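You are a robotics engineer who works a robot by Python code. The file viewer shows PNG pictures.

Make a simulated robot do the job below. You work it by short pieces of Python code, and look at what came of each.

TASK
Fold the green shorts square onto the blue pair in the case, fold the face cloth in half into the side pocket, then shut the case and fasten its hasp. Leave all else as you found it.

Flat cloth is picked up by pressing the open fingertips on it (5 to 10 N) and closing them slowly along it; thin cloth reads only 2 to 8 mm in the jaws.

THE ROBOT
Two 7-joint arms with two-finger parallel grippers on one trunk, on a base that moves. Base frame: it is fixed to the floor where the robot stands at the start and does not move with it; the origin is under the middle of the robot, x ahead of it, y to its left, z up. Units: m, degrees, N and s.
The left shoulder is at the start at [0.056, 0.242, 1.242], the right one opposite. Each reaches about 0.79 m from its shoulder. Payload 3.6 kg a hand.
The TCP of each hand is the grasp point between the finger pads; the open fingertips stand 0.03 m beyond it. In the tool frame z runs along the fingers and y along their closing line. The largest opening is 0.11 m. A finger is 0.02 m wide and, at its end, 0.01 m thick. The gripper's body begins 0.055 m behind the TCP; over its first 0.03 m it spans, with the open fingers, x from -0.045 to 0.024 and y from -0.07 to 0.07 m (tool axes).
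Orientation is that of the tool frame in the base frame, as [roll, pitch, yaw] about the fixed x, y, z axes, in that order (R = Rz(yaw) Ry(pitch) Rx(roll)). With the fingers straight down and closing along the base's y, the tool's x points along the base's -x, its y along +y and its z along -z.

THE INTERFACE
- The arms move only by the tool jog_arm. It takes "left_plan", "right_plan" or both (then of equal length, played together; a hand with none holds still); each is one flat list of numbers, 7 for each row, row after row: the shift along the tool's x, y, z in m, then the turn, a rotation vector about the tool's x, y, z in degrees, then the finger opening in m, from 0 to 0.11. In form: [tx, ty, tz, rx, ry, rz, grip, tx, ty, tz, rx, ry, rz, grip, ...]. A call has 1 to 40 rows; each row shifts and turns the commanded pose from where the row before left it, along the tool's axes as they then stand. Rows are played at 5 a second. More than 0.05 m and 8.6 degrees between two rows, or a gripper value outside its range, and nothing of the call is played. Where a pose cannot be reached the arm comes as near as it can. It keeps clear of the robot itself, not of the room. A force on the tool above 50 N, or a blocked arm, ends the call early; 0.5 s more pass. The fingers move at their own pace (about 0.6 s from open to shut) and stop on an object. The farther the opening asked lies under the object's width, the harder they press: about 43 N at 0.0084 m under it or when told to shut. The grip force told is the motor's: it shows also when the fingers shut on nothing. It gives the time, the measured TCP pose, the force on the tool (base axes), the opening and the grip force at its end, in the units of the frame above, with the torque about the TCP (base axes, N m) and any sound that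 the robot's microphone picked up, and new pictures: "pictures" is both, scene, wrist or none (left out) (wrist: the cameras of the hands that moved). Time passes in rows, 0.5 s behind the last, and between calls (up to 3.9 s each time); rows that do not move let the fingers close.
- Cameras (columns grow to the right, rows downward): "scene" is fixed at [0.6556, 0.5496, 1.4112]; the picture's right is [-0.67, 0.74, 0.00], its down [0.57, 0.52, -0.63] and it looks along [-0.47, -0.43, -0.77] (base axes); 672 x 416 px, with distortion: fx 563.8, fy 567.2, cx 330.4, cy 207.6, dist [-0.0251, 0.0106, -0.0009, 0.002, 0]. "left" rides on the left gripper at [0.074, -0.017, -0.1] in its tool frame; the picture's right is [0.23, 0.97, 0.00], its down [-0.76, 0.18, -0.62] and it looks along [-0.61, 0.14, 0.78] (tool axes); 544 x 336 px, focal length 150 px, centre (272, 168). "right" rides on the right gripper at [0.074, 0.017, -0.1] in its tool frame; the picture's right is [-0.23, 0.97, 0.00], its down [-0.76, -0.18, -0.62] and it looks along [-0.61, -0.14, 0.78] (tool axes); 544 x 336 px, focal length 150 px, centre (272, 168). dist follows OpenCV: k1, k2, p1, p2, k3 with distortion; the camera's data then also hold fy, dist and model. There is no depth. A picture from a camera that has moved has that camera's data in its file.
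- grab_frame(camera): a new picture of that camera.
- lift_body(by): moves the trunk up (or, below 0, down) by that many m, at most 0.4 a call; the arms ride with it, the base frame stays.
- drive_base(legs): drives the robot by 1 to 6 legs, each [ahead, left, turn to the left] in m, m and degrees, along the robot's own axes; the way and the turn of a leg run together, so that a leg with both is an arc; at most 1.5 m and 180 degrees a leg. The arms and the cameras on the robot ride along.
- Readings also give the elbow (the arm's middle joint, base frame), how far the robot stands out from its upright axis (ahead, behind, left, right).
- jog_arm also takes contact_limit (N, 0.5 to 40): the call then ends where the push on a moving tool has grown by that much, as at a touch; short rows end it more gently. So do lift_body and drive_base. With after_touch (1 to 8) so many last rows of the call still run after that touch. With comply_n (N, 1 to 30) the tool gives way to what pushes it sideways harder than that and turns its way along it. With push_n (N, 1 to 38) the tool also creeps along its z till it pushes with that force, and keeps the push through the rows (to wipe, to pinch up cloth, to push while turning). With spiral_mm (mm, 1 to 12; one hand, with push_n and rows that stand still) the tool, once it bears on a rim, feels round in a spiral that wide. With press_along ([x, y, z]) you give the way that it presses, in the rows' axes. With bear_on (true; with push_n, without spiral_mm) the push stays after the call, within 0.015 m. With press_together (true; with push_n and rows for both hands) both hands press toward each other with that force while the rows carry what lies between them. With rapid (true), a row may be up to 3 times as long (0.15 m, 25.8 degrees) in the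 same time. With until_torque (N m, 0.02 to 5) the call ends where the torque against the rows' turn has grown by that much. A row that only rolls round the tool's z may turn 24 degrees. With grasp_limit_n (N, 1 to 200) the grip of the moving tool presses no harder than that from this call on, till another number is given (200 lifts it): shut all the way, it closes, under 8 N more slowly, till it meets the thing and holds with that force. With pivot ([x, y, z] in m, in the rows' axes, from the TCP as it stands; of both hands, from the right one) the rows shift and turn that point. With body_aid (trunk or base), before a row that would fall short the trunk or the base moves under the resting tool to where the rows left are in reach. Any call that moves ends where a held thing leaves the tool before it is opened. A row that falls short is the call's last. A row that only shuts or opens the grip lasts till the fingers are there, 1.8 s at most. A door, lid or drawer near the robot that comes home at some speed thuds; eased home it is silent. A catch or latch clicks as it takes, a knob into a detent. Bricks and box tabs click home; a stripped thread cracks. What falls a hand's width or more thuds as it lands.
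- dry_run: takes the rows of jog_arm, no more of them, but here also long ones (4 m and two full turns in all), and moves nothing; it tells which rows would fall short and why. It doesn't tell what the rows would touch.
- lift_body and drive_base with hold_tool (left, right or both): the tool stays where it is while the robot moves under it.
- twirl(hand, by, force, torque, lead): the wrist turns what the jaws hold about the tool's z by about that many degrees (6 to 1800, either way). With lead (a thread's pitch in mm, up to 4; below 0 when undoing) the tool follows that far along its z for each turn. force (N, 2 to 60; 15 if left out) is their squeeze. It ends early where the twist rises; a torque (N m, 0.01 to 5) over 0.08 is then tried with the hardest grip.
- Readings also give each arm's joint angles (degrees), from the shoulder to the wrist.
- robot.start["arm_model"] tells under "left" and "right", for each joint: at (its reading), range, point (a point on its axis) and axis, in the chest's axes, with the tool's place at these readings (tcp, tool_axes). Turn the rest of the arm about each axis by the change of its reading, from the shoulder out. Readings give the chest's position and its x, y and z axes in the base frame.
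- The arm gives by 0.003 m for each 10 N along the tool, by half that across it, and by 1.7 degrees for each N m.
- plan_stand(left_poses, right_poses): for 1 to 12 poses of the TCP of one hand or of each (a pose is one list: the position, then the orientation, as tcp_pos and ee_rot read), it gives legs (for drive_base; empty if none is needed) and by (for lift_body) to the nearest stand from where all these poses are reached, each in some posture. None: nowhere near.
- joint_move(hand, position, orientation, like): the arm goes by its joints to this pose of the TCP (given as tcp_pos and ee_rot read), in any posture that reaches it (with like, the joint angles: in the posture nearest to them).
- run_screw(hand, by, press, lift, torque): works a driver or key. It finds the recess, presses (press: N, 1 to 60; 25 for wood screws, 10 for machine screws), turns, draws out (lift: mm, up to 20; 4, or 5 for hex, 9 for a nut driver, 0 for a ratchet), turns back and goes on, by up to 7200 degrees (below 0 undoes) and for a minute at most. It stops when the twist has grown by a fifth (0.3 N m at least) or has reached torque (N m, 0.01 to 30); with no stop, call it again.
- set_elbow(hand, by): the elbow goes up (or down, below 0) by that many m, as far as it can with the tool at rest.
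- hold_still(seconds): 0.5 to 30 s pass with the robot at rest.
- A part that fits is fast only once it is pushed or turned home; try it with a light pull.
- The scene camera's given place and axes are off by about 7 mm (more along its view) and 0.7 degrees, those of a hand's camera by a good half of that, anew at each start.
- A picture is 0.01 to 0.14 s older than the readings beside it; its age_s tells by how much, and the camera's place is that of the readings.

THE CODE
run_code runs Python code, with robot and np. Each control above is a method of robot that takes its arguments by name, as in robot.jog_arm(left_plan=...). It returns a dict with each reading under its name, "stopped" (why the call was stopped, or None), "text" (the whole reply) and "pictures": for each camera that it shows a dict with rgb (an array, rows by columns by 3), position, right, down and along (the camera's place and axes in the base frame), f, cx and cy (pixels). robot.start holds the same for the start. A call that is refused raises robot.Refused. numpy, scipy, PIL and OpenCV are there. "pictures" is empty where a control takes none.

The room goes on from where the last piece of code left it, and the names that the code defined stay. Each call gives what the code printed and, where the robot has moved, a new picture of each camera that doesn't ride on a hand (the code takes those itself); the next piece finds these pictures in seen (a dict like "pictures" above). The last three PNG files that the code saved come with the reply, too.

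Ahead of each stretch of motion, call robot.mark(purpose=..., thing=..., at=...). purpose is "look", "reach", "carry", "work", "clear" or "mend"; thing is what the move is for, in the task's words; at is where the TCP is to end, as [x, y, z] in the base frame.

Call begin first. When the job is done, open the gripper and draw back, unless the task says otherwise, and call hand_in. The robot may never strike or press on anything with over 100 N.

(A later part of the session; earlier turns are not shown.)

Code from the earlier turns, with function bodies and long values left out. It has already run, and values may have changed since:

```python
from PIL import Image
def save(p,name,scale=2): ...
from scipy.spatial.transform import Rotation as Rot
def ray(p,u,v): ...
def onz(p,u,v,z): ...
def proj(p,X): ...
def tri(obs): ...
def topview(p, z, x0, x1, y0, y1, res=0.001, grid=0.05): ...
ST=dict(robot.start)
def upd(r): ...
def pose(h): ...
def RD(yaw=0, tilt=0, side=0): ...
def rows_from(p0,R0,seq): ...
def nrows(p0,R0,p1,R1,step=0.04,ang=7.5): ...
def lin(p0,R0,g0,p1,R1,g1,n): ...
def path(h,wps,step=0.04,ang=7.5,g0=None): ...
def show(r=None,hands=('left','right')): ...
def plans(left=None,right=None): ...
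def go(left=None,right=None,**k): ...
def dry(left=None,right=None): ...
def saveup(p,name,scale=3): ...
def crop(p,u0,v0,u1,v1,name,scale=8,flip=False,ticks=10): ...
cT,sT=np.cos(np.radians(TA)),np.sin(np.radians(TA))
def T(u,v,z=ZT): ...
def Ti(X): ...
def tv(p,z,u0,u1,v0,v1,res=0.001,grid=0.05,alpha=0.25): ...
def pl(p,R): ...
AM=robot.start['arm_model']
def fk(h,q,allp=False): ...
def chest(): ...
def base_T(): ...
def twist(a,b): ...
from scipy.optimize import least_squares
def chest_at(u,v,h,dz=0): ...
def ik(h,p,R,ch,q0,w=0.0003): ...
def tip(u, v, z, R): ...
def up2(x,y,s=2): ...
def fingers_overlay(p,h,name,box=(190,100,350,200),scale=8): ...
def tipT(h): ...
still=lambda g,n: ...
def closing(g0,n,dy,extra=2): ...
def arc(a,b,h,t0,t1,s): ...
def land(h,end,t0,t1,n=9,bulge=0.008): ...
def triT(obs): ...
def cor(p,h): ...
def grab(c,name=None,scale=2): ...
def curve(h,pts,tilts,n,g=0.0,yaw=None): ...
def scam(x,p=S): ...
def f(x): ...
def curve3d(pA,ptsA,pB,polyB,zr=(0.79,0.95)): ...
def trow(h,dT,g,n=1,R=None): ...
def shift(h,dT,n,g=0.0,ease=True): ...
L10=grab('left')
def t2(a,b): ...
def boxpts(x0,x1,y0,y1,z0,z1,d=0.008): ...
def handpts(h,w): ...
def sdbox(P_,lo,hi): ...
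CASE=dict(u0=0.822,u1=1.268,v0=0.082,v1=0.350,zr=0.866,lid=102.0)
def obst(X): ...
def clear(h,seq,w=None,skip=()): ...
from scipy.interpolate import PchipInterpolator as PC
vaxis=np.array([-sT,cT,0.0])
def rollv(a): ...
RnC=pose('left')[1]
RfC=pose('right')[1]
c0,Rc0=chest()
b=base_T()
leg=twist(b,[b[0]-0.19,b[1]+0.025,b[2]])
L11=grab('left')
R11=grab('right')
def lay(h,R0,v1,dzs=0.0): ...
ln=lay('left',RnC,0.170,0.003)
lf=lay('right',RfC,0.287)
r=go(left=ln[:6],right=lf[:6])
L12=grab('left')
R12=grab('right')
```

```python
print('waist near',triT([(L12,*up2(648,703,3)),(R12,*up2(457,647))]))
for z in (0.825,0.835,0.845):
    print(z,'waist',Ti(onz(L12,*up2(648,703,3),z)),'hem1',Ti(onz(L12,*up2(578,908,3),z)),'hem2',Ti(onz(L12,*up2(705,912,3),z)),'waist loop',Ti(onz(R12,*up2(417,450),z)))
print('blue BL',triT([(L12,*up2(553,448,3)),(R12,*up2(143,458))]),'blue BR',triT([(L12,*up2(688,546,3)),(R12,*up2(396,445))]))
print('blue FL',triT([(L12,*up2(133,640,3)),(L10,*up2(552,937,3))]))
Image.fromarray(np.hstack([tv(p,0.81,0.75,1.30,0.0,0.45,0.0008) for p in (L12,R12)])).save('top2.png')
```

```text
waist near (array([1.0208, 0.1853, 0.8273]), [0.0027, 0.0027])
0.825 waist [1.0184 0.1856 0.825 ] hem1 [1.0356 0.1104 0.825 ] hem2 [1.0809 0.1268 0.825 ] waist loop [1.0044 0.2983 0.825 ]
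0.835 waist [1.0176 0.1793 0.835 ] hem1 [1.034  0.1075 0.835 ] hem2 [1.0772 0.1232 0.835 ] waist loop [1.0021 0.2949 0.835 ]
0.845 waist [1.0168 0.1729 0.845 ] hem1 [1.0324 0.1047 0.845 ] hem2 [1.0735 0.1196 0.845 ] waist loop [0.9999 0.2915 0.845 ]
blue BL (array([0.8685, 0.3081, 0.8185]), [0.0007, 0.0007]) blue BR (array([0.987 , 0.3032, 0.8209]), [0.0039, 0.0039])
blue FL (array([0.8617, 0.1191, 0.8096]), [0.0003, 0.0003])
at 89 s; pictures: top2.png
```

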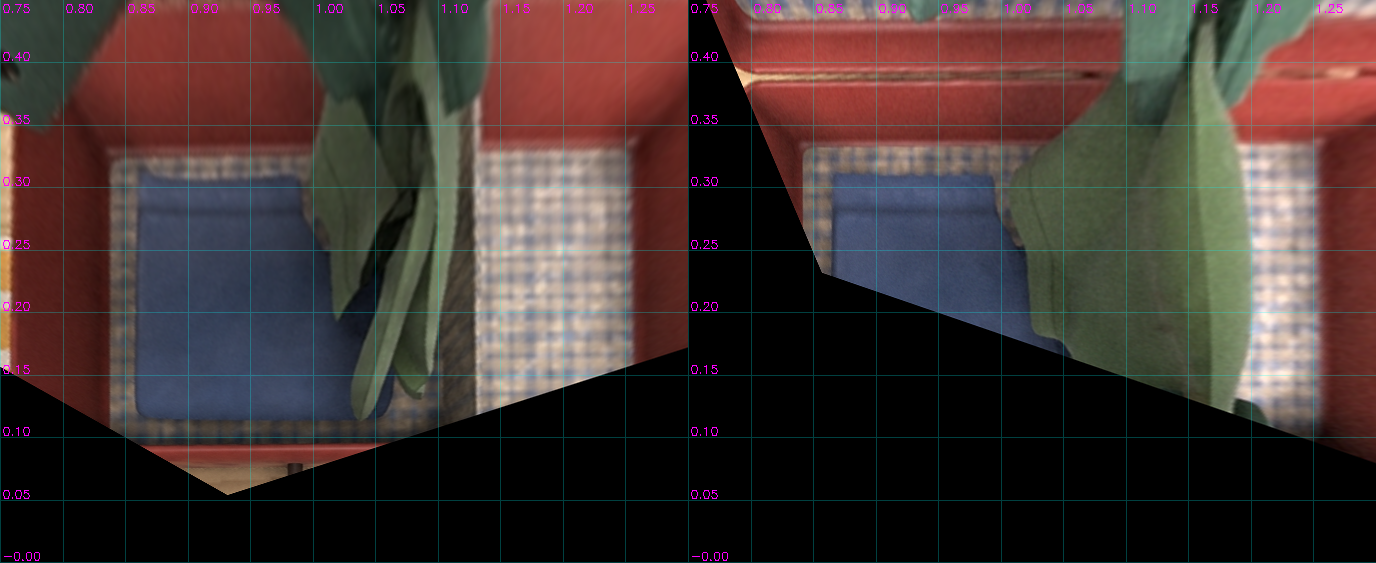

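```python
def lay2(h,R0,off,dzs):
    # columns: centre u, centre v, tip z, roll, turn
    K=np.array([[1.034,0.2125,0.955,30,0],[0.975,0.213,0.972,15,-22],[0.962,0.215,0.975,-2,-50],[0.962,0.24,0.972,-18,-78],[0.962,0.283,0.958,-28,-90],
                [0.962,0.274,0.928,-30,-90],[0.962,0.236,0.904,-30,-90],[0.962,0.199,0.873,-30,-90],[0.962,0.165,0.843,-30,-90]])
    t=np.array([0,4,9,14,18,21,24,27,31]); f=PC(t,K); out=[]
    for i in range(1,32):
        k=f(i); Rz=Rot.from_euler('z',k[4],degrees=True); R=Rz*rollv(k[3])*R0
        o=Rz.apply([0,off,0]); out.append((tip(k[0]+o[0],k[1]+o[1],k[2]+dzs,R),R,0.0))
    return out
ln=lay2('left',RnC,-0.043,0.003); lf=lay2('right',RfC,0.074,0.0)
clear('left',ln); clear('right',lf)
d=dry(left=ln,right=lf)
def track(h,seq,ch,idx=None):
    q=np.array(ST[h+'_joint angles'])
    for i,(p,R,g) in enumerate(seq):
        q,e,ea,pts=ik(h,p,R,ch,q,w=0.001)
        if idx is None or i in idx: print(h,i,q.round(0),round(e,4),round(ea,1),Ti(pts[3]).round(2))
track('left',ln,chest(),(8,17,23,30)); track('right',lf,chest(),(8,13,17,23,30))
```

```text
left [(('body', 'front'), 0.008, 30), (('cam', 'left'), 0.03, 30), (('body', 'left'), 0.03, 30), (('cam', 'front'), 0.031, 30), (('fing', 'front'), 0.034, 30)]
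right [(('body', 'front'), 0.022, 30), (('fing', 'front'), 0.032, 30), (('fing', 'table'), 0.036, 30), (('body', 'lid'), 0.04, 1), (('wrist', 'lid'), 0.042, 1)]
right hand would fall short: row 17, 18, 19, 20, 21, 22, 23, 24, 25, 26, 27, 28, 29, 30 (row 17: joint 3, 7 at its end (1 is at the shoulder); short by 0.006 m and 3.0 degrees; the last pose is in reach with the trunk moved by 0.05 m; with body_aid the robot looks for a place from which the rows are in reach)
left 8 [  89.   -1.  -76.   95.   97. -104.   67.] 0.0 0.0 [0.58 0.08 1.11]
left 17 [ 82.   2. -71.  84.  78. -86.  -0.] 0.0 0.0 [0.57 0.08 1.07]
left 23 [ 74.   5. -77.  96.  67. -85.   8.] 0.0 0.0 [0.55 0.06 1.03]
left 30 [ 65.   8. -83. 106.  56. -87.  18.] 0.0 0.0 [0.54 0.03 0.99]
right 8 [ 105.   47.  -92.   95.  131. -109.  140.] 0.0 0.0 [1.25 0.07 1.18]
right 13 [104.  59. -91. 115. 109. -93. 168.] 0.0 0.0 [1.29 0.02 1.17]
right 17 [ 142.   44. -146.  114.   99.  -49.  171.] 0.0073 4.7 [1.25 0.03 1.3 ]
right 23 [  28.   12.   -4.  128.   76. -152.  171.] 0.0001 0.0 [ 1.11 -0.06  0.88]
right 30 [   8.   17.   -6.  138.   59. -130.  161.] 0.0 0.0 [ 1.15 -0.15  0.86]
at 91 s; pictures: scene
```

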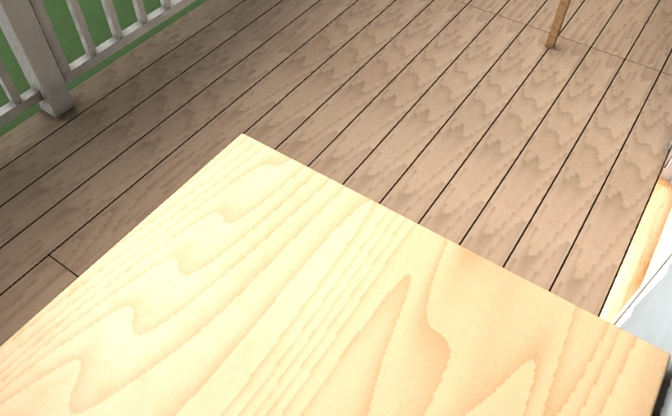

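```python
def ik2(h,p,R,ch,q0,ez=None,lim=True):
    c,Rc=ch; pc=Rc.inv().apply(np.array(p)-c); Rr_=Rc.inv()*R
    rg=np.array(AM[h]['range'],float); 
    if not lim: rg[6]=[-260,260]
    q0=np.clip(np.array(q0,float),rg[:,0]+1.01,rg[:,1]-1.01)
    def f(q):
        a,b,pts=fk(h,q,True); e=[] if ez is None else [((Rc.apply(pts[3])+c)[2]-ez)*0.5]
        return np.concatenate([(a-pc)*10,(b*Rr_.inv()).as_rotvec()*2,(q-q0)*0.0001,e])
    s=least_squares(f,q0,bounds=(rg[:,0]+1,rg[:,1]-1)); a,b,pts=fk(h,s.x,True)
    return s.x,np.linalg.norm(a-pc),Rc.apply(pts)+c
def moved(du,dv,dh,dz=0):
    c0,Rc0=chest(); b=np.array(ST['robot x, y, heading'][:2]+[0]); Rz=Rot.from_euler('z',dh,degrees=True)
    return (b+Rz.apply(c0-b)+T(du,dv,dz)-T(0,0,0),Rz*Rc0)
for du,dv,dh in [(0,0,0),(-0.1,0,0),(-0.1,0,-10),(-0.12,0.0,-15)]:
  for lean in (0,-15):
    out=[]
    for i,ez in ((17,1.08),(23,1.03),(30,0.99)):
        p,R,g=lf[i]; t=p+R.apply([0,0,0.03]); R2=R*Rot.from_euler('y',-lean,degrees=True)
        q,e,pts=ik2('right',t-R2.apply([0,0,0.03]),R2,moved(du,dv,dh),[90,40,-80,110,100,-100,170],ez,lim=False); out.append((round(q[6]),round(q[3]),round(e,3)))
    ql=[ik2('left',*a,moved(du,dv,dh),ST['left_joint angles'],1.07)[0][3].round() for a in (pose('left'),ln[17][:2])]
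    print(du,dv,dh,lean,Ti(R2.apply([0,0,1])+T(0,0,0)).round(2),out,'left q4',ql)
```

```text
0 0 0 0 [-0.05  0.5  -0.87] [(185, 117, np.float64(0.0)), (187, 128, np.float64(0.0)), (189, 138, np.float64(0.0))] left q4 [np.float64(89.0), np.float64(84.0)]
0 0 0 -15 [-0.31  0.48 -0.82] [(165, 116, np.float64(0.0)), (165, 126, np.float64(0.0)), (164, 136, np.float64(0.0))] left q4 [np.float64(89.0), np.float64(84.0)]
-0.1 0 0 0 [-0.05  0.5  -0.87] [(166, 115, np.float64(0.0)), (165, 125, np.float64(0.0)), (161, 135, np.float64(0.0))] left q4 [np.float64(75.0), np.float64(63.0)]
-0.1 0 0 -15 [-0.31  0.48 -0.82] [(145, 110, np.float64(0.0)), (143, 120, np.float64(0.0)), (149, 129, np.float64(0.0))] left q4 [np.float64(75.0), np.float64(63.0)]
-0.1 0 -10 0 [-0.05  0.5  -0.87] [(163, 105, np.float64(0.0)), (164, 117, np.float64(0.0)), (163, 128, np.float64(0.0))] left q4 [np.float64(74.0), np.float64(78.0)]
-0.1 0 -10 -15 [-0.31  0.48 -0.82] [(144, 101, np.float64(0.0)), (144, 112, np.float64(0.0)), (140, 123, np.float64(0.0))] left q4 [np.float64(74.0), np.float64(78.0)]
-0.12 0.0 -15 0 [-0.05  0.5  -0.87] [(157, 99, np.float64(0.0)), (159, 111, np.float64(0.0)), (158, 123, np.float64(0.0))] left q4 [np.float64(75.0), np.float64(81.0)]
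-0.12 0.0 -15 -15 [-0.31  0.48 -0.82] [(139, 94, np.float64(0.0)), (139, 105, np.float64(0.0)), (136, 117, np.float64(0.0))] left q4 [np.float64(75.0), np.float64(81.0)]
at 91 s; pictures: none, as the robot has not moved
```

```python
b=base_T(); leg=twist(b,[b[0]-0.115,b[1]-0.005,90]); print(leg)
robot.mark(purpose='carry',thing='the green shorts',at=[float(x) for x in pose('right')[0]])
r=upd(robot.drive_base(legs=[leg],hold_tool='both')); show(r); print(base_T(),tipT('left'),tipT('right'))
L13=grab('left'); R13=grab('right')
Image.fromarray(np.hstack([tv(p,0.81,0.75,1.30,0.0,0.45,0.0008) for p in (L13,R13)])).save('top2.png')
d=dry(left=ln,right=lf)
```

```text
[-0.0001799665951409227, 0.11514217211508093, -4.800000000000011]
stopped: None
left [1.261, 0.3019, 0.9815] [-147.4, 21.7, -70.6] F [-0.8, 2.4, 0.2] w 0.0077 10.2 elb [0.906, 0.149, 1.082] q [82.2, -23.2, -79.0, 73.0, 68.3, -86.9, 122.5]
right [1.2431, 0.4315, 0.9814] [-149.8, -1.9, -85.1] F [0.3, -2.1, -0.6] w 0.008 12.4 elb [1.3699, 0.2439, 1.1709] q [102.8, 31.5, -97.7, 78.5, 129.8, -140.2, 102.6]
t 92.7 base [1.0528, -0.1744, 99.3] chest [1.0438, -0.1146, 1.1631] out [0.63, 0.32, 0.31, 0.45]
[ 0.7514 -0.2873 91.7   ] [1.0347 0.1697 0.958 ] [1.0352 0.2865 0.9555]
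every row is in reach
at 93 s; pictures: scene, top2.png
```

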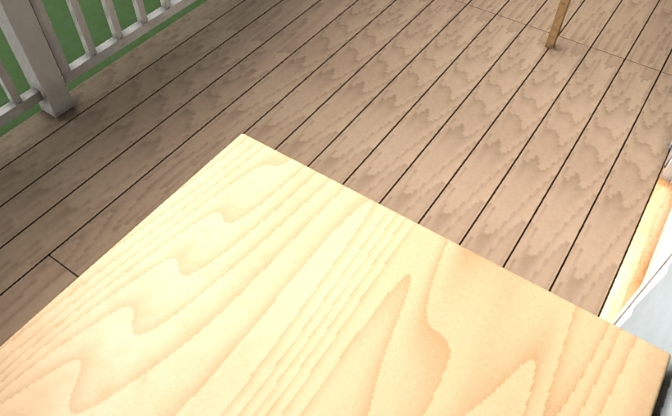

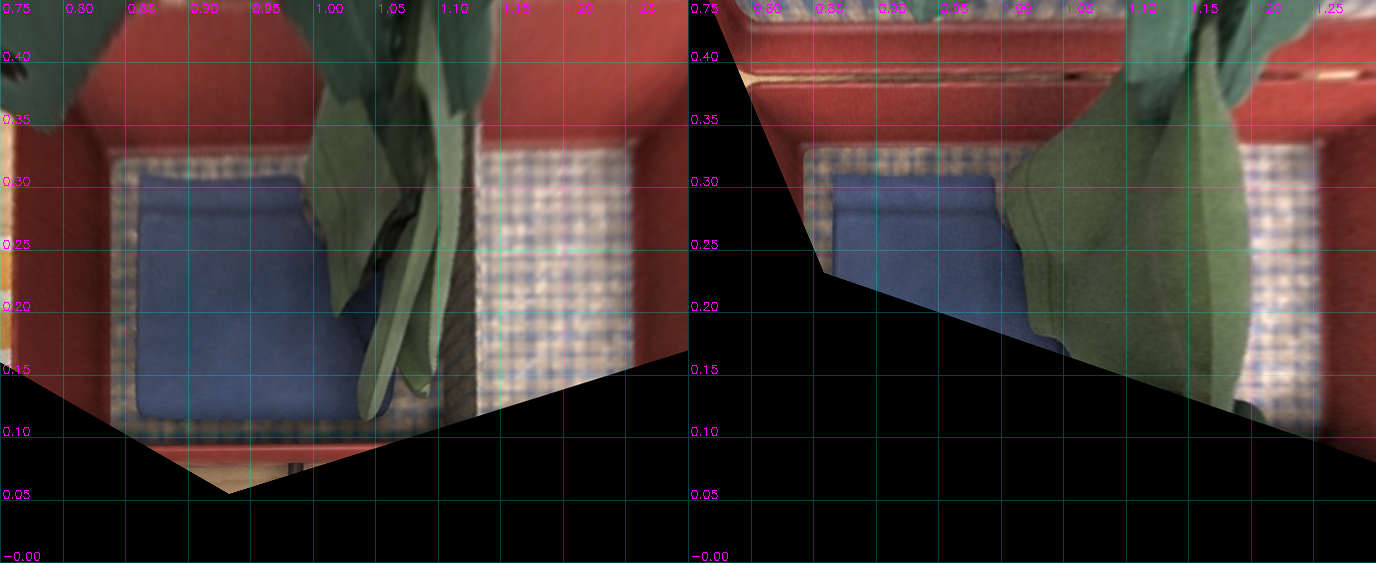

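```python
print(r['text'][:300])
robot.mark(purpose='carry',thing='the green shorts',at=[float(x) for x in lf[-1][0]])
r=go(left=ln[:18],right=lf[:18]); show(r); print(tipT('left'),tipT('right'))
L14=grab('left'); R14=grab('right'); saveup(R14,'r.png',2); saveup(L14,'l.png',3)
Image.fromarray(np.hstack([tv(p,0.825,0.75,1.30,0.0,0.45,0.0008) for p in (L14,R14)])).save('top2.png')
```

```text
t: 92.7
left_tcp_pos: [1.261, 0.3019, 0.9815]
left_ee_rot: [-147.4, 21.7, -70.6]
left_wrist_force: [-0.8, 2.4, 0.2]
left_moment: [0.03, 0.06, 0.04]
left_gripper_width: 0.0077
left_gripper_force: 10.2
left_joint angles: [82.2, -23.2, -79.0, 73.0, 68.3, -86.9, 122.5]
left_elbow: [0.906, 0.149, 1.082]

stopped: None
left [1.1334, 0.3986, 0.9847] [149.9, 21.3, 174.6] F [1.0, 0.1, -0.3] w 0.0077 9.8 elb [0.8171, 0.168, 1.0859] q [84.1, -6.8, -73.2, 73.2, 76.1, -83.7, 1.4]
right [1.2632, 0.4153, 0.9841] [152.0, -3.4, -172.0] F [-1.3, -0.3, -0.6] w 0.0077 11.1 elb [1.5151, 0.151, 1.157] q [98.5, 63.5, -89.9, 112.2, 92.2, -82.2, 168.5]
t 97.4 base [1.0529, -0.1744, 99.3] chest [1.0445, -0.1146, 1.1633] out [0.59, 0.32, 0.3, 0.57]
[0.9196 0.2825 0.9605] [1.0363 0.2835 0.9577]
at 98 s; pictures: scene, r.png, l.png, top2.png
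```

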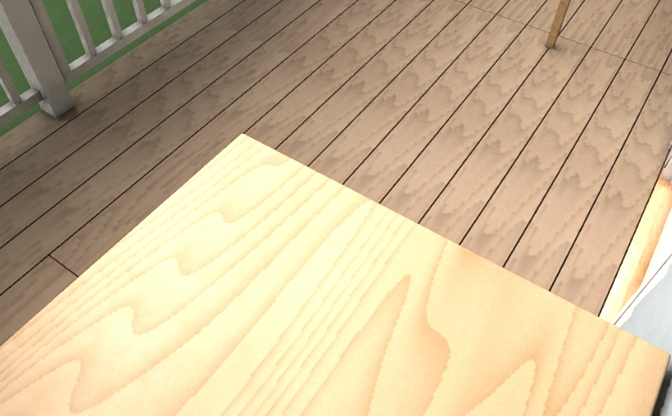

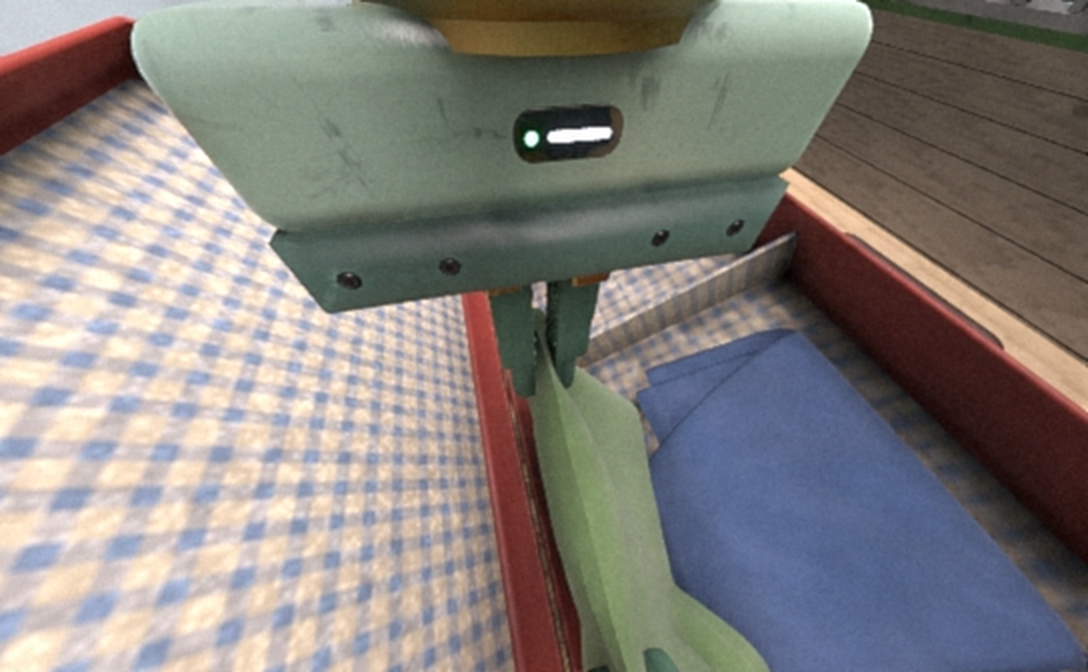

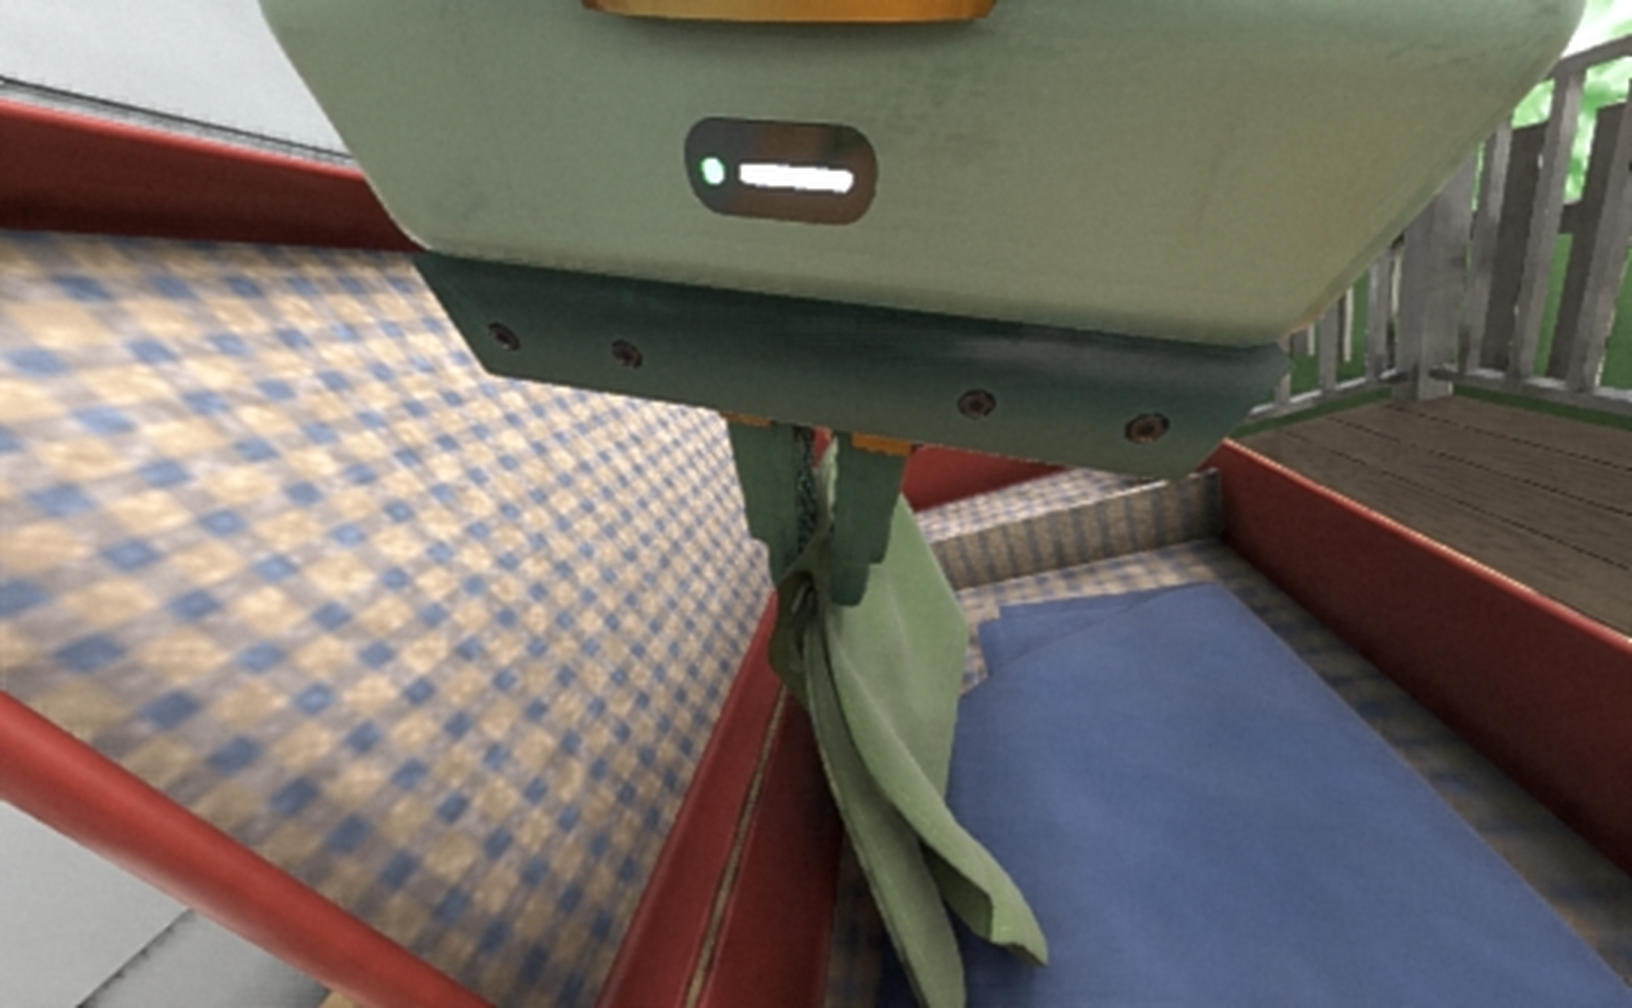

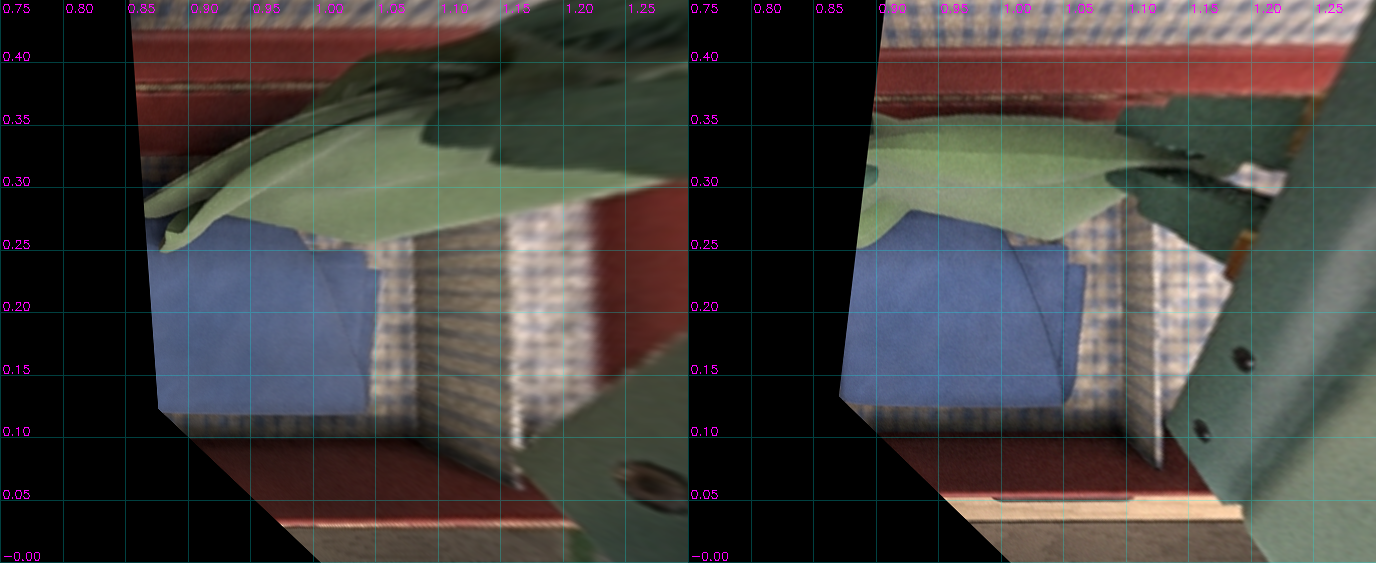

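```python
def lay3(h,R0,off,dzs):
    K=np.array([[0.962,0.283,0.958,-28],[0.962,0.303,0.948,-30],[0.962,0.298,0.931,-30],[0.962,0.255,0.917,-30],[0.962,0.215,0.89,-29],[0.962,0.186,0.863,-27],[0.962,0.166,0.843,-25]])
    t=np.array([0,2,4,8,11,14,17]); f=PC(t,K); out=[]
    for i in range(1,18):
        k=f(i); Rz=Rot.from_euler('z',-90,degrees=True); R=Rz*rollv(k[3])*R0
        out.append((tip(k[0]+off,k[1],k[2]+dzs,R),R,0.0))
    return out
ln=lay3('left',RnC,-0.043,0.003); lf=lay3('right',RfC,0.074,0.0)
clear('left',ln); clear('right',lf)
d=dry(left=ln,right=lf)
if 'every row' in d['text']:
    robot.mark(purpose='carry',thing='the green shorts',at=[float(x) for x in lf[-1][0]])
    r=go(left=ln[:11],right=lf[:11]); show(r); print(tipT('left'),tipT('right'))
    L14=grab('left'); R14=grab('right'); saveup(R14,'r.png',2); saveup(L14,'l.png',3)
```

```text
left [(('body', 'front'), 0.013, 16), (('body', 'left'), 0.032, 16), (('cam', 'left'), 0.035, 16), (('fing', 'table'), 0.037, 16), (('cam', 'front'), 0.038, 16)]
right [(('body', 'front'), 0.028, 16), (('fing', 'table'), 0.038, 16), (('fing', 'front'), 0.038, 16), (('fing', 'lid'), 0.052, 2), (('fing', 'div'), 0.054, 16)]
every row is in reach
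stopped: None
left [1.1416, 0.3307, 0.9169] [148.6, 20.7, 174.2] F [2.1, 0.3, 0.1] w 0.0077 10.1 elb [0.8001, 0.1521, 1.0351] q [75.2, -3.0, -80.6, 88.6, 64.3, -85.1, 14.8]
right [1.2717, 0.3461, 0.9165] [150.8, -3.0, -172.5] F [-2.3, -0.3, -0.5] w 0.0077 11.2 elb [1.5219, 0.0879, 1.0242] q [38.5, 60.4, -33.9, 127.1, 78.0, -100.3, 172.5]
t 101.3 base [1.053, -0.1744, 99.3] chest [1.0444, -0.1144, 1.163] out [0.52, 0.32, 0.3, 0.58]
[0.9187 0.2147 0.8929] [1.0359 0.2143 0.8903]
at 101 s; pictures: scene, r.png, l.png
```

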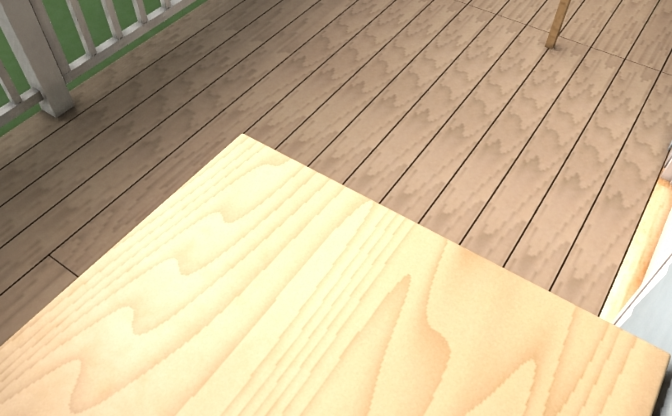

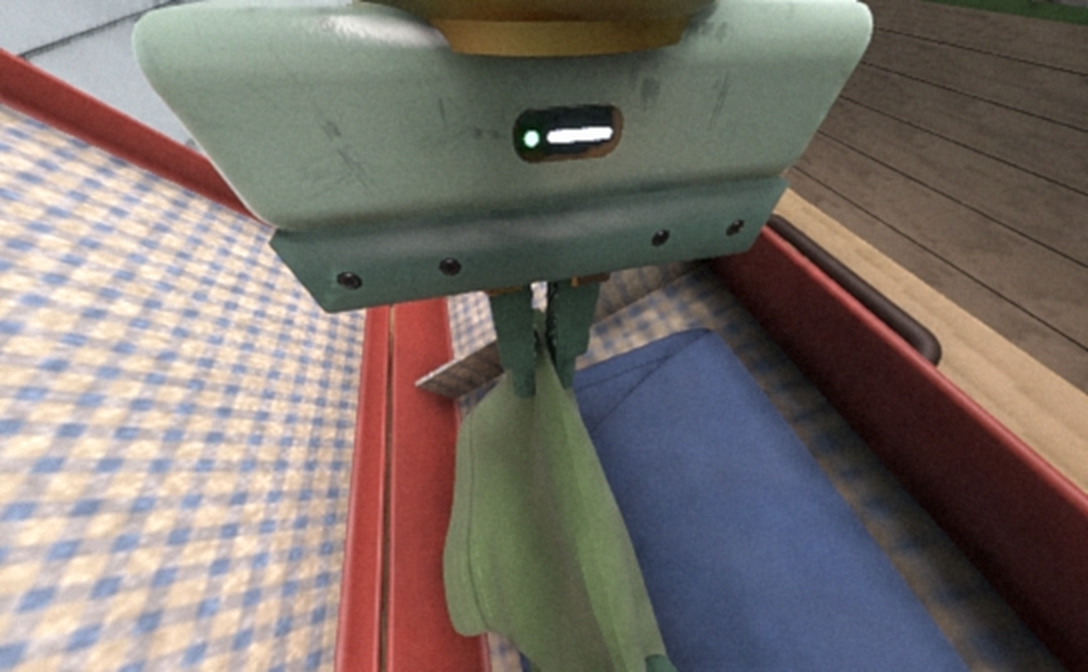

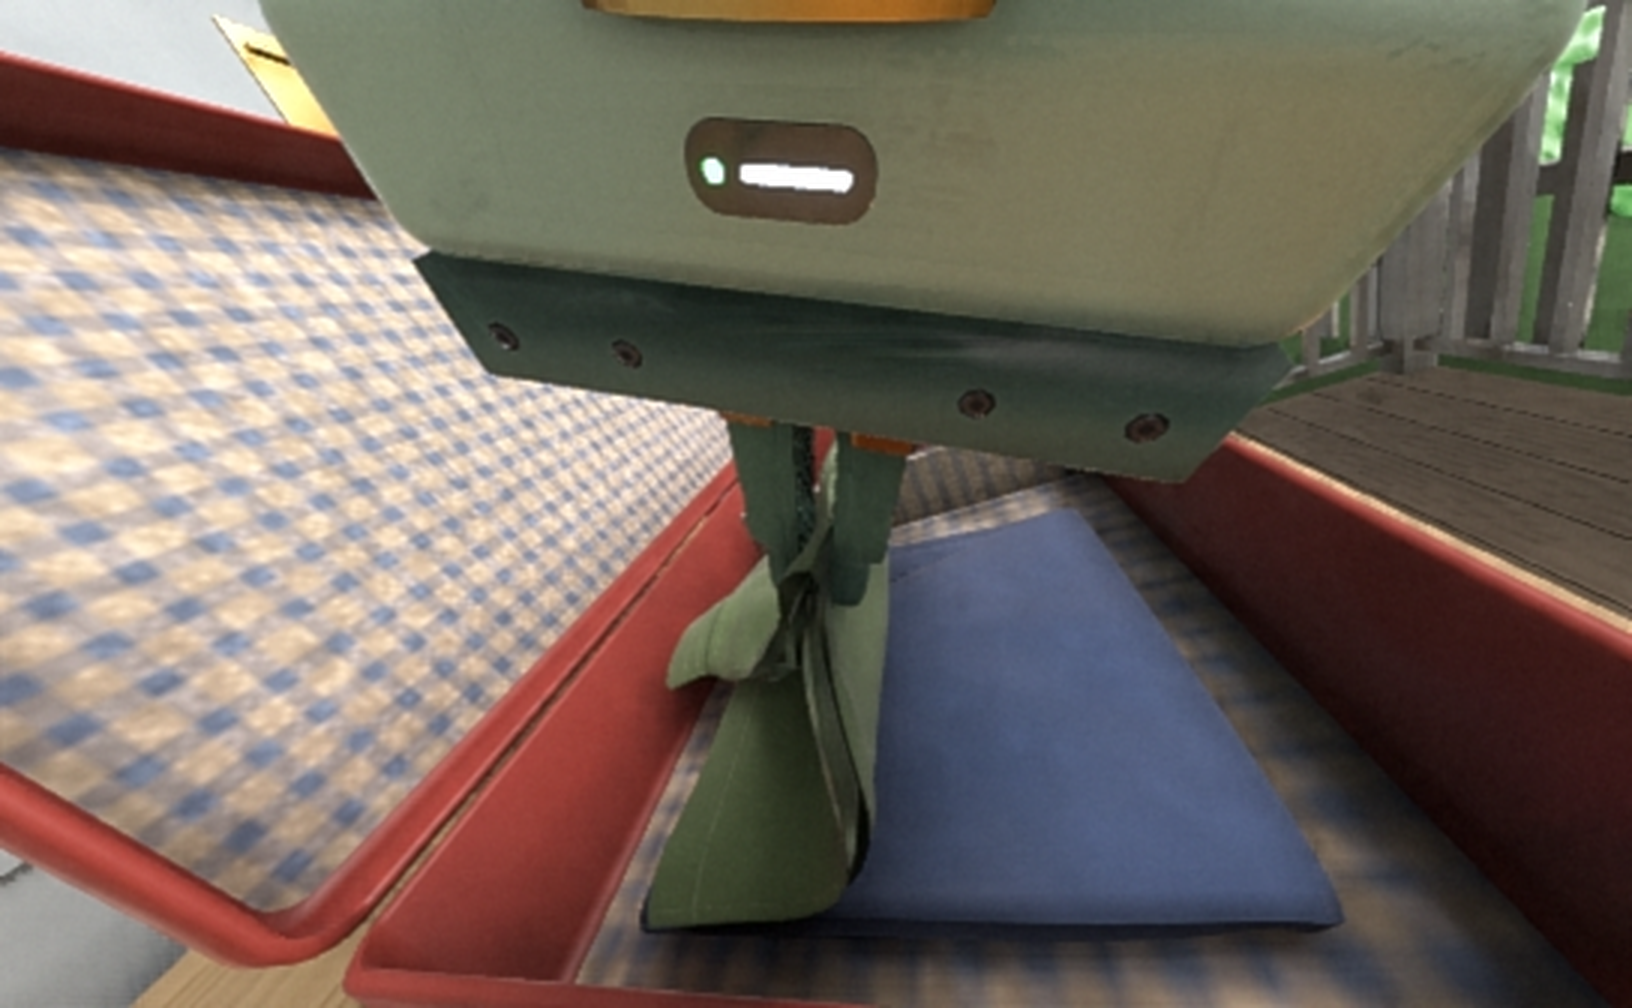

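```python
d=dry(left=ln[11:],right=lf[11:])
r=go(left=ln[11:],right=lf[11:]); show(r); print(tipT('left'),tipT('right'))
L14=grab('left'); R14=grab('right'); saveup(R14,'r.png',2); saveup(L14,'l.png',3)
Image.fromarray(np.hstack([tv(p,0.82,0.75,1.30,0.0,0.45,0.0008) for p in (L14,R14)])).save('top2.png')
```

```text
every row is in reach
stopped: None
left [1.1481, 0.2849, 0.8712] [152.8, 21.8, 175.4] F [2.1, 0.3, 0.3] w 0.0077 10.0 elb [0.7971, 0.1369, 1.005] q [69.6, -2.0, -84.2, 93.0, 61.5, -85.3, 19.6]
right [1.2786, 0.3004, 0.8701] [155.0, -3.0, -172.4] F [-2.5, 0.0, 0.0] w 0.0077 11.2 elb [1.5319, 0.0549, 1.0109] q [25.1, 61.7, -29.8, 131.3, 73.3, -97.7, 172.4]
t 103.4 base [1.0529, -0.1744, 99.3] chest [1.0442, -0.1145, 1.1625] out [0.48, 0.32, 0.3, 0.59]
[0.9192 0.1667 0.8464] [1.0366 0.1661 0.8429]
at 103 s; pictures: scene, r.png, l.png, top2.png
```

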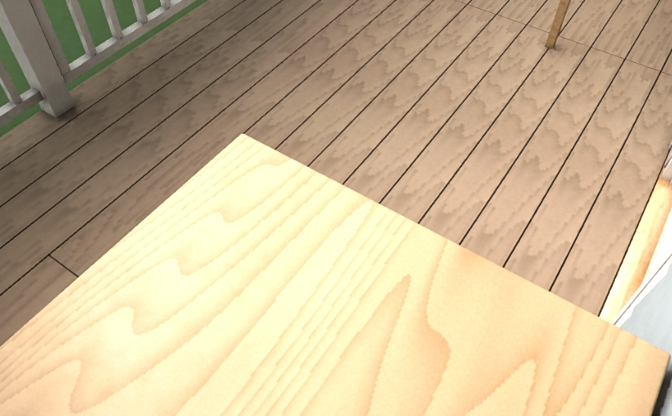

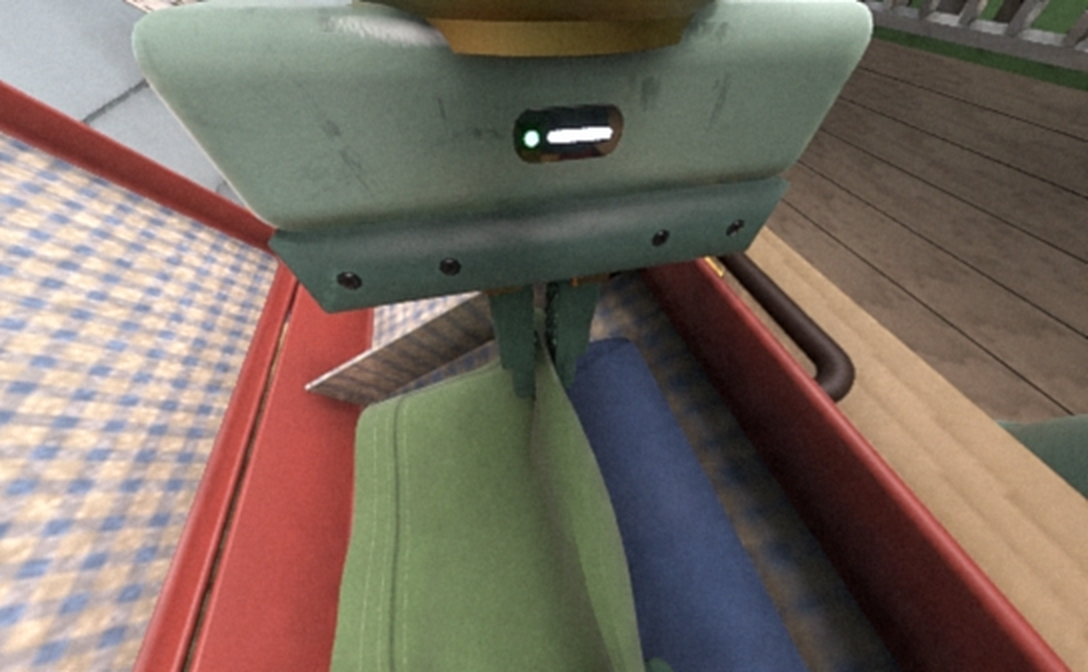

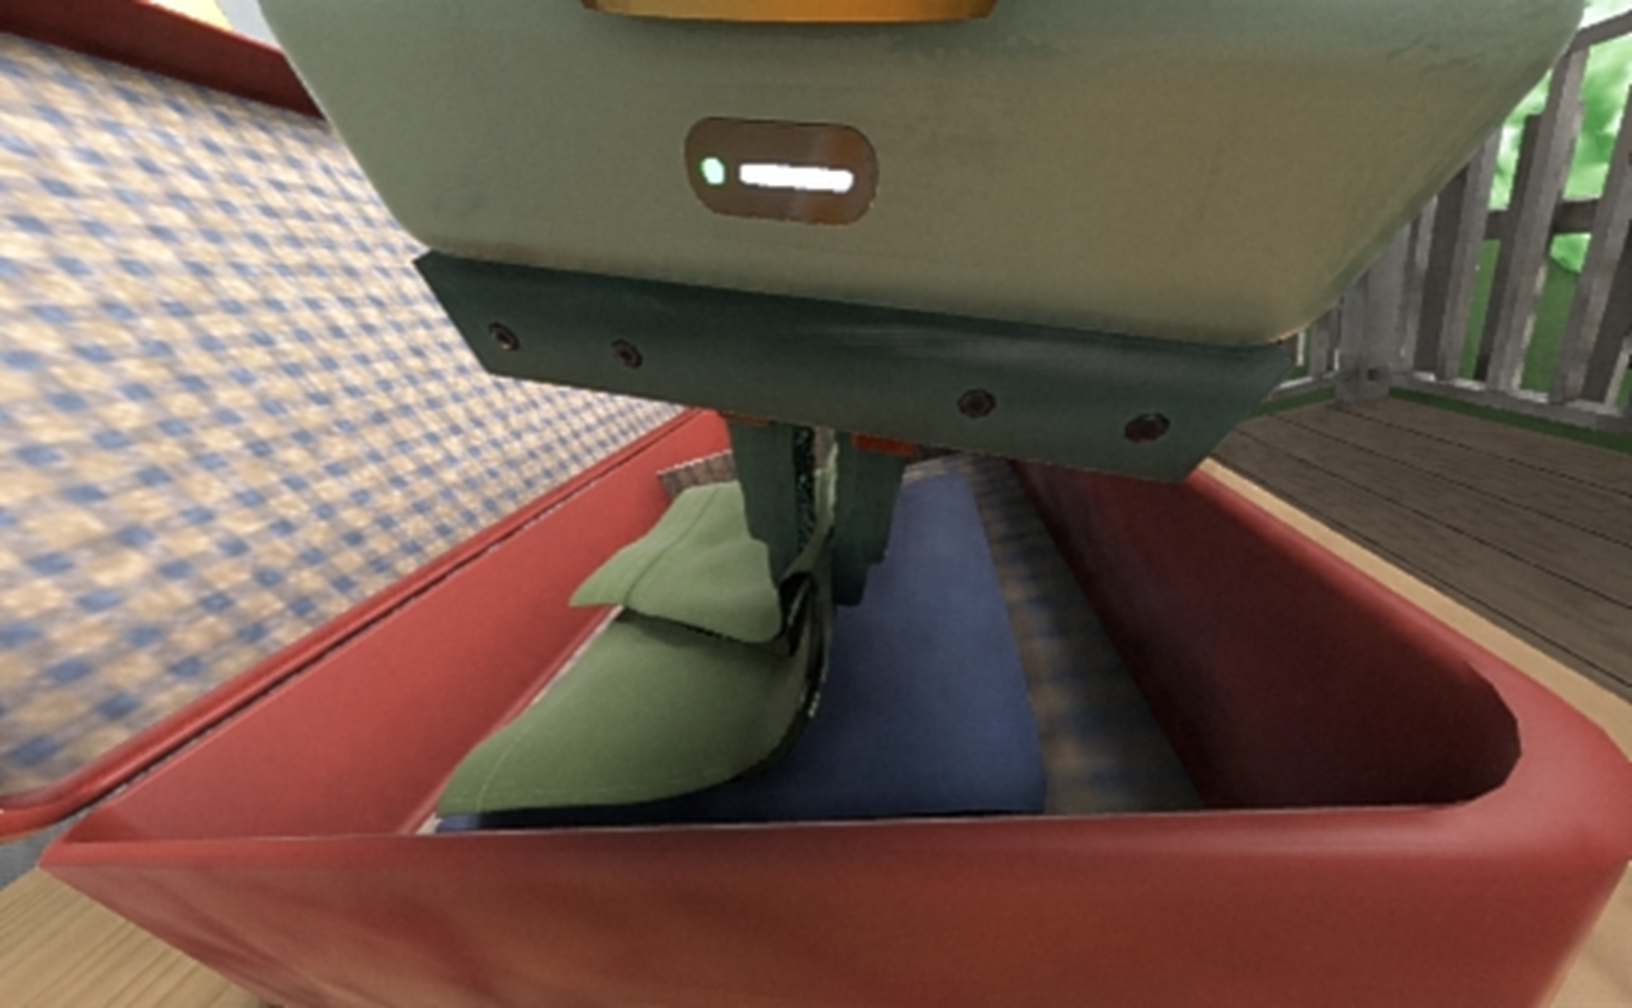

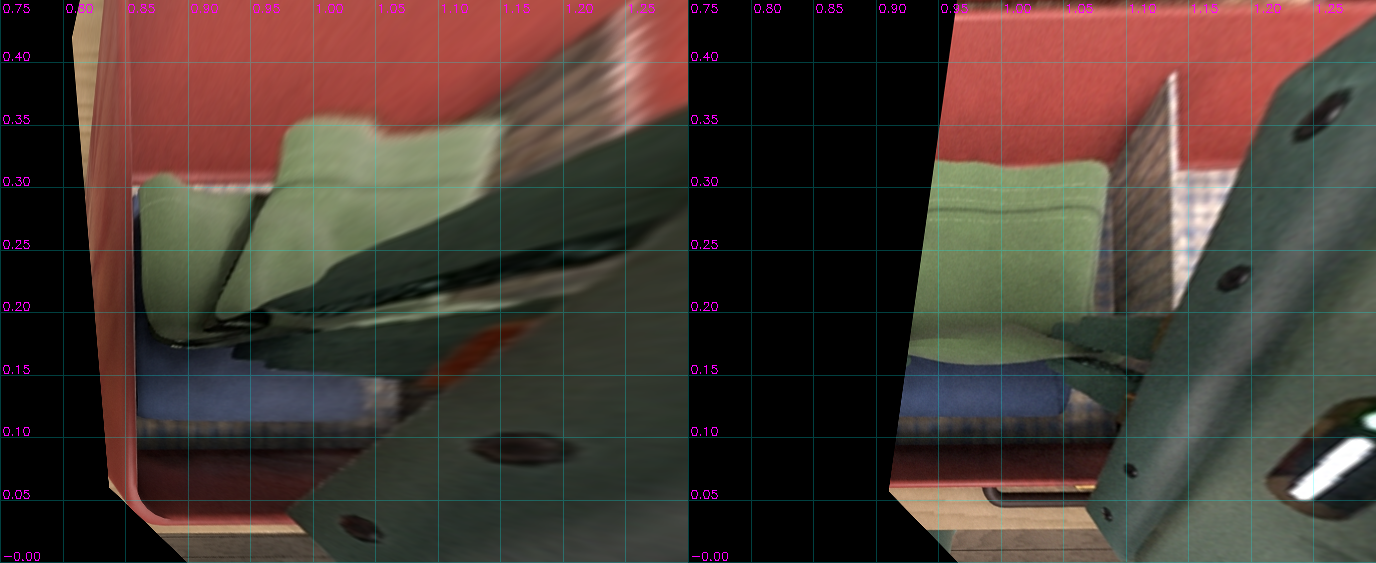

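```python
def retreat(h,R0,off,dzs):
    K=np.array([[0.962,0.166,0.843,-25,-90,0.008],[0.962,0.164,0.846,-25,-90,0.032],[0.962,0.148,0.868,-25,-90,0.034],[0.958,0.135,0.91,-20,-86,0.036],[0.94,0.15,0.975,-8,-62,0.05]])
    t=np.array([0,3,6,9,14]); f=PC(t,K); out=[]
    for i in range(1,15):
        k=f(i); Rz=Rot.from_euler('z',k[4],degrees=True); R=Rz*rollv(k[3])*R0
        o=Rz.apply([0,off,0]); out.append((tip(k[0]+o[0],k[1]+o[1],k[2]+dzs,R),R,k[5]))
    return out
ln=retreat('left',RnC,-0.043,0.003); lf=retreat('right',RfC,0.074,0.0)
clear('left',ln); clear('right',lf)
d=dry(left=ln,right=lf)
if 'every row' in d['text']:
    robot.mark(purpose='clear',thing='the green shorts',at=[float(x) for x in lf[-1][0]])
    r=go(left=ln,right=lf); show(r); print(tipT('left'),tipT('right'))
    L15=grab('left'); R15=grab('right'); saveup(R15,'r.png',2); saveup(L15,'l.png',3)
    Image.fromarray(np.hstack([tv(p,0.82,0.75,1.30,0.0,0.45,0.0008) for p in (L15,R15)])).save('top2.png')
```

```text
left [(('body', 'front'), 0.014, 0), (('fing', 'front'), 0.021, 5), (('body', 'left'), 0.032, 0), (('fing', 'table'), 0.035, 1), (('cam', 'left'), 0.035, 0)]
right [(('fing', 'front'), 0.019, 5), (('body', 'front'), 0.028, 0), (('fing', 'table'), 0.035, 1), (('fing', 'div'), 0.054, 0), (('body', 'div'), 0.056, 0)]
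right hand would fall short: row 7, 8, 9, 10, 11 (row 7: joint 7 at its end (1 is at the shoulder); short by 0.007 m and 1.0 degrees; another posture of the arm reaches the last pose; with body_aid the robot looks for a place from which the rows are in reach)
at 103 s; pictures: scene
```

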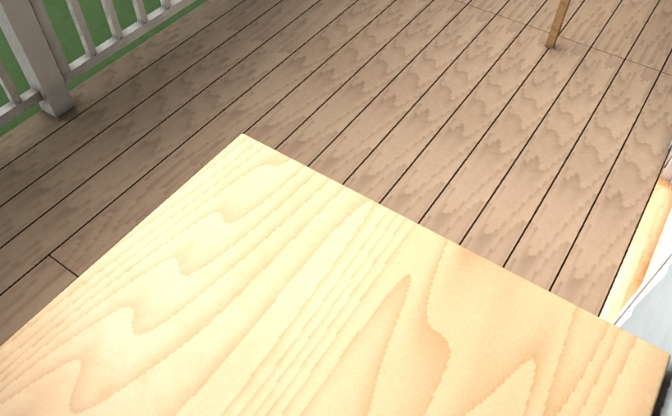

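```python
def retreat(h,R0,off,dzs):
    K=np.array([[0.962,0.166,0.843,-25,-90,0.008],[0.962,0.164,0.846,-25,-90,0.032],[0.962,0.150,0.868,-22,-84,0.034],[0.955,0.145,0.91,-14,-72,0.036],[0.93,0.165,0.975,-4,-45,0.05]])
    t=np.array([0,3,6,9,14]); f=PC(t,K); out=[]
    for i in range(1,15):
        k=f(i); Rz=Rot.from_euler('z',k[4],degrees=True); R=Rz*rollv(k[3])*R0
        o=Rz.apply([0,off,0]); out.append((tip(k[0]+o[0],k[1]+o[1],k[2]+dzs,R),R,k[5]))
    return out
ln=retreat('left',RnC,-0.043,0.003); lf=retreat('right',RfC,0.074,0.0)
clear('left',ln); clear('right',lf)
d=dry(left=ln,right=lf)
if 'every row' in d['text']:
    robot.mark(purpose='clear',thing='the green shorts',at=[float(x) for x in lf[-1][0]])
    r=go(left=ln,right=lf); show(r); print(tipT('left'),tipT('right'))
    L15=grab('left'); R15=grab('right'); saveup(R15,'r.png',2); saveup(L15,'l.png',3)
    Image.fromarray(np.hstack([tv(p,0.82,0.75,1.30,0.0,0.45,0.0008) for p in (L15,R15)])).save('top2.png')
```

```text
left [(('body', 'front'), 0.014, 0), (('fing', 'front'), 0.018, 5), (('body', 'left'), 0.032, 0), (('fing', 'table'), 0.035, 1), (('cam', 'left'), 0.035, 0)]
right [(('fing', 'front'), 0.025, 3), (('body', 'front'), 0.028, 0), (('fing', 'table'), 0.035, 1), (('fing', 'div'), 0.054, 3), (('body', 'div'), 0.056, 0)]
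every row is in reach
stopped: None
left [1.137, 0.2532, 1.0048] [175.6, 24.2, -130.1] F [-0.1, 0.1, 0.1] w 0.0497 0.0 elb [0.8221, 0.1689, 1.0921] q [85.5, -7.6, -74.9, 98.8, 96.2, -118.9, 89.3]
right [1.2175, 0.3573, 1.0046] [176.6, -3.0, -128.5] F [0.1, -0.4, -0.3] w 0.0497 0.1 elb [1.4531, 0.197, 1.0981] q [80.1, 47.4, -57.0, 103.5, 134.2, -135.8, 150.4]
t 106.7 base [1.0529, -0.1744, 99.3] chest [1.0444, -0.1147, 1.1634] out [0.56, 0.32, 0.3, 0.53]
[0.8989 0.1354 0.9775] [0.9826 0.2181 0.9747]
at 107 s; pictures: scene, r.png, l.png, top2.png
```

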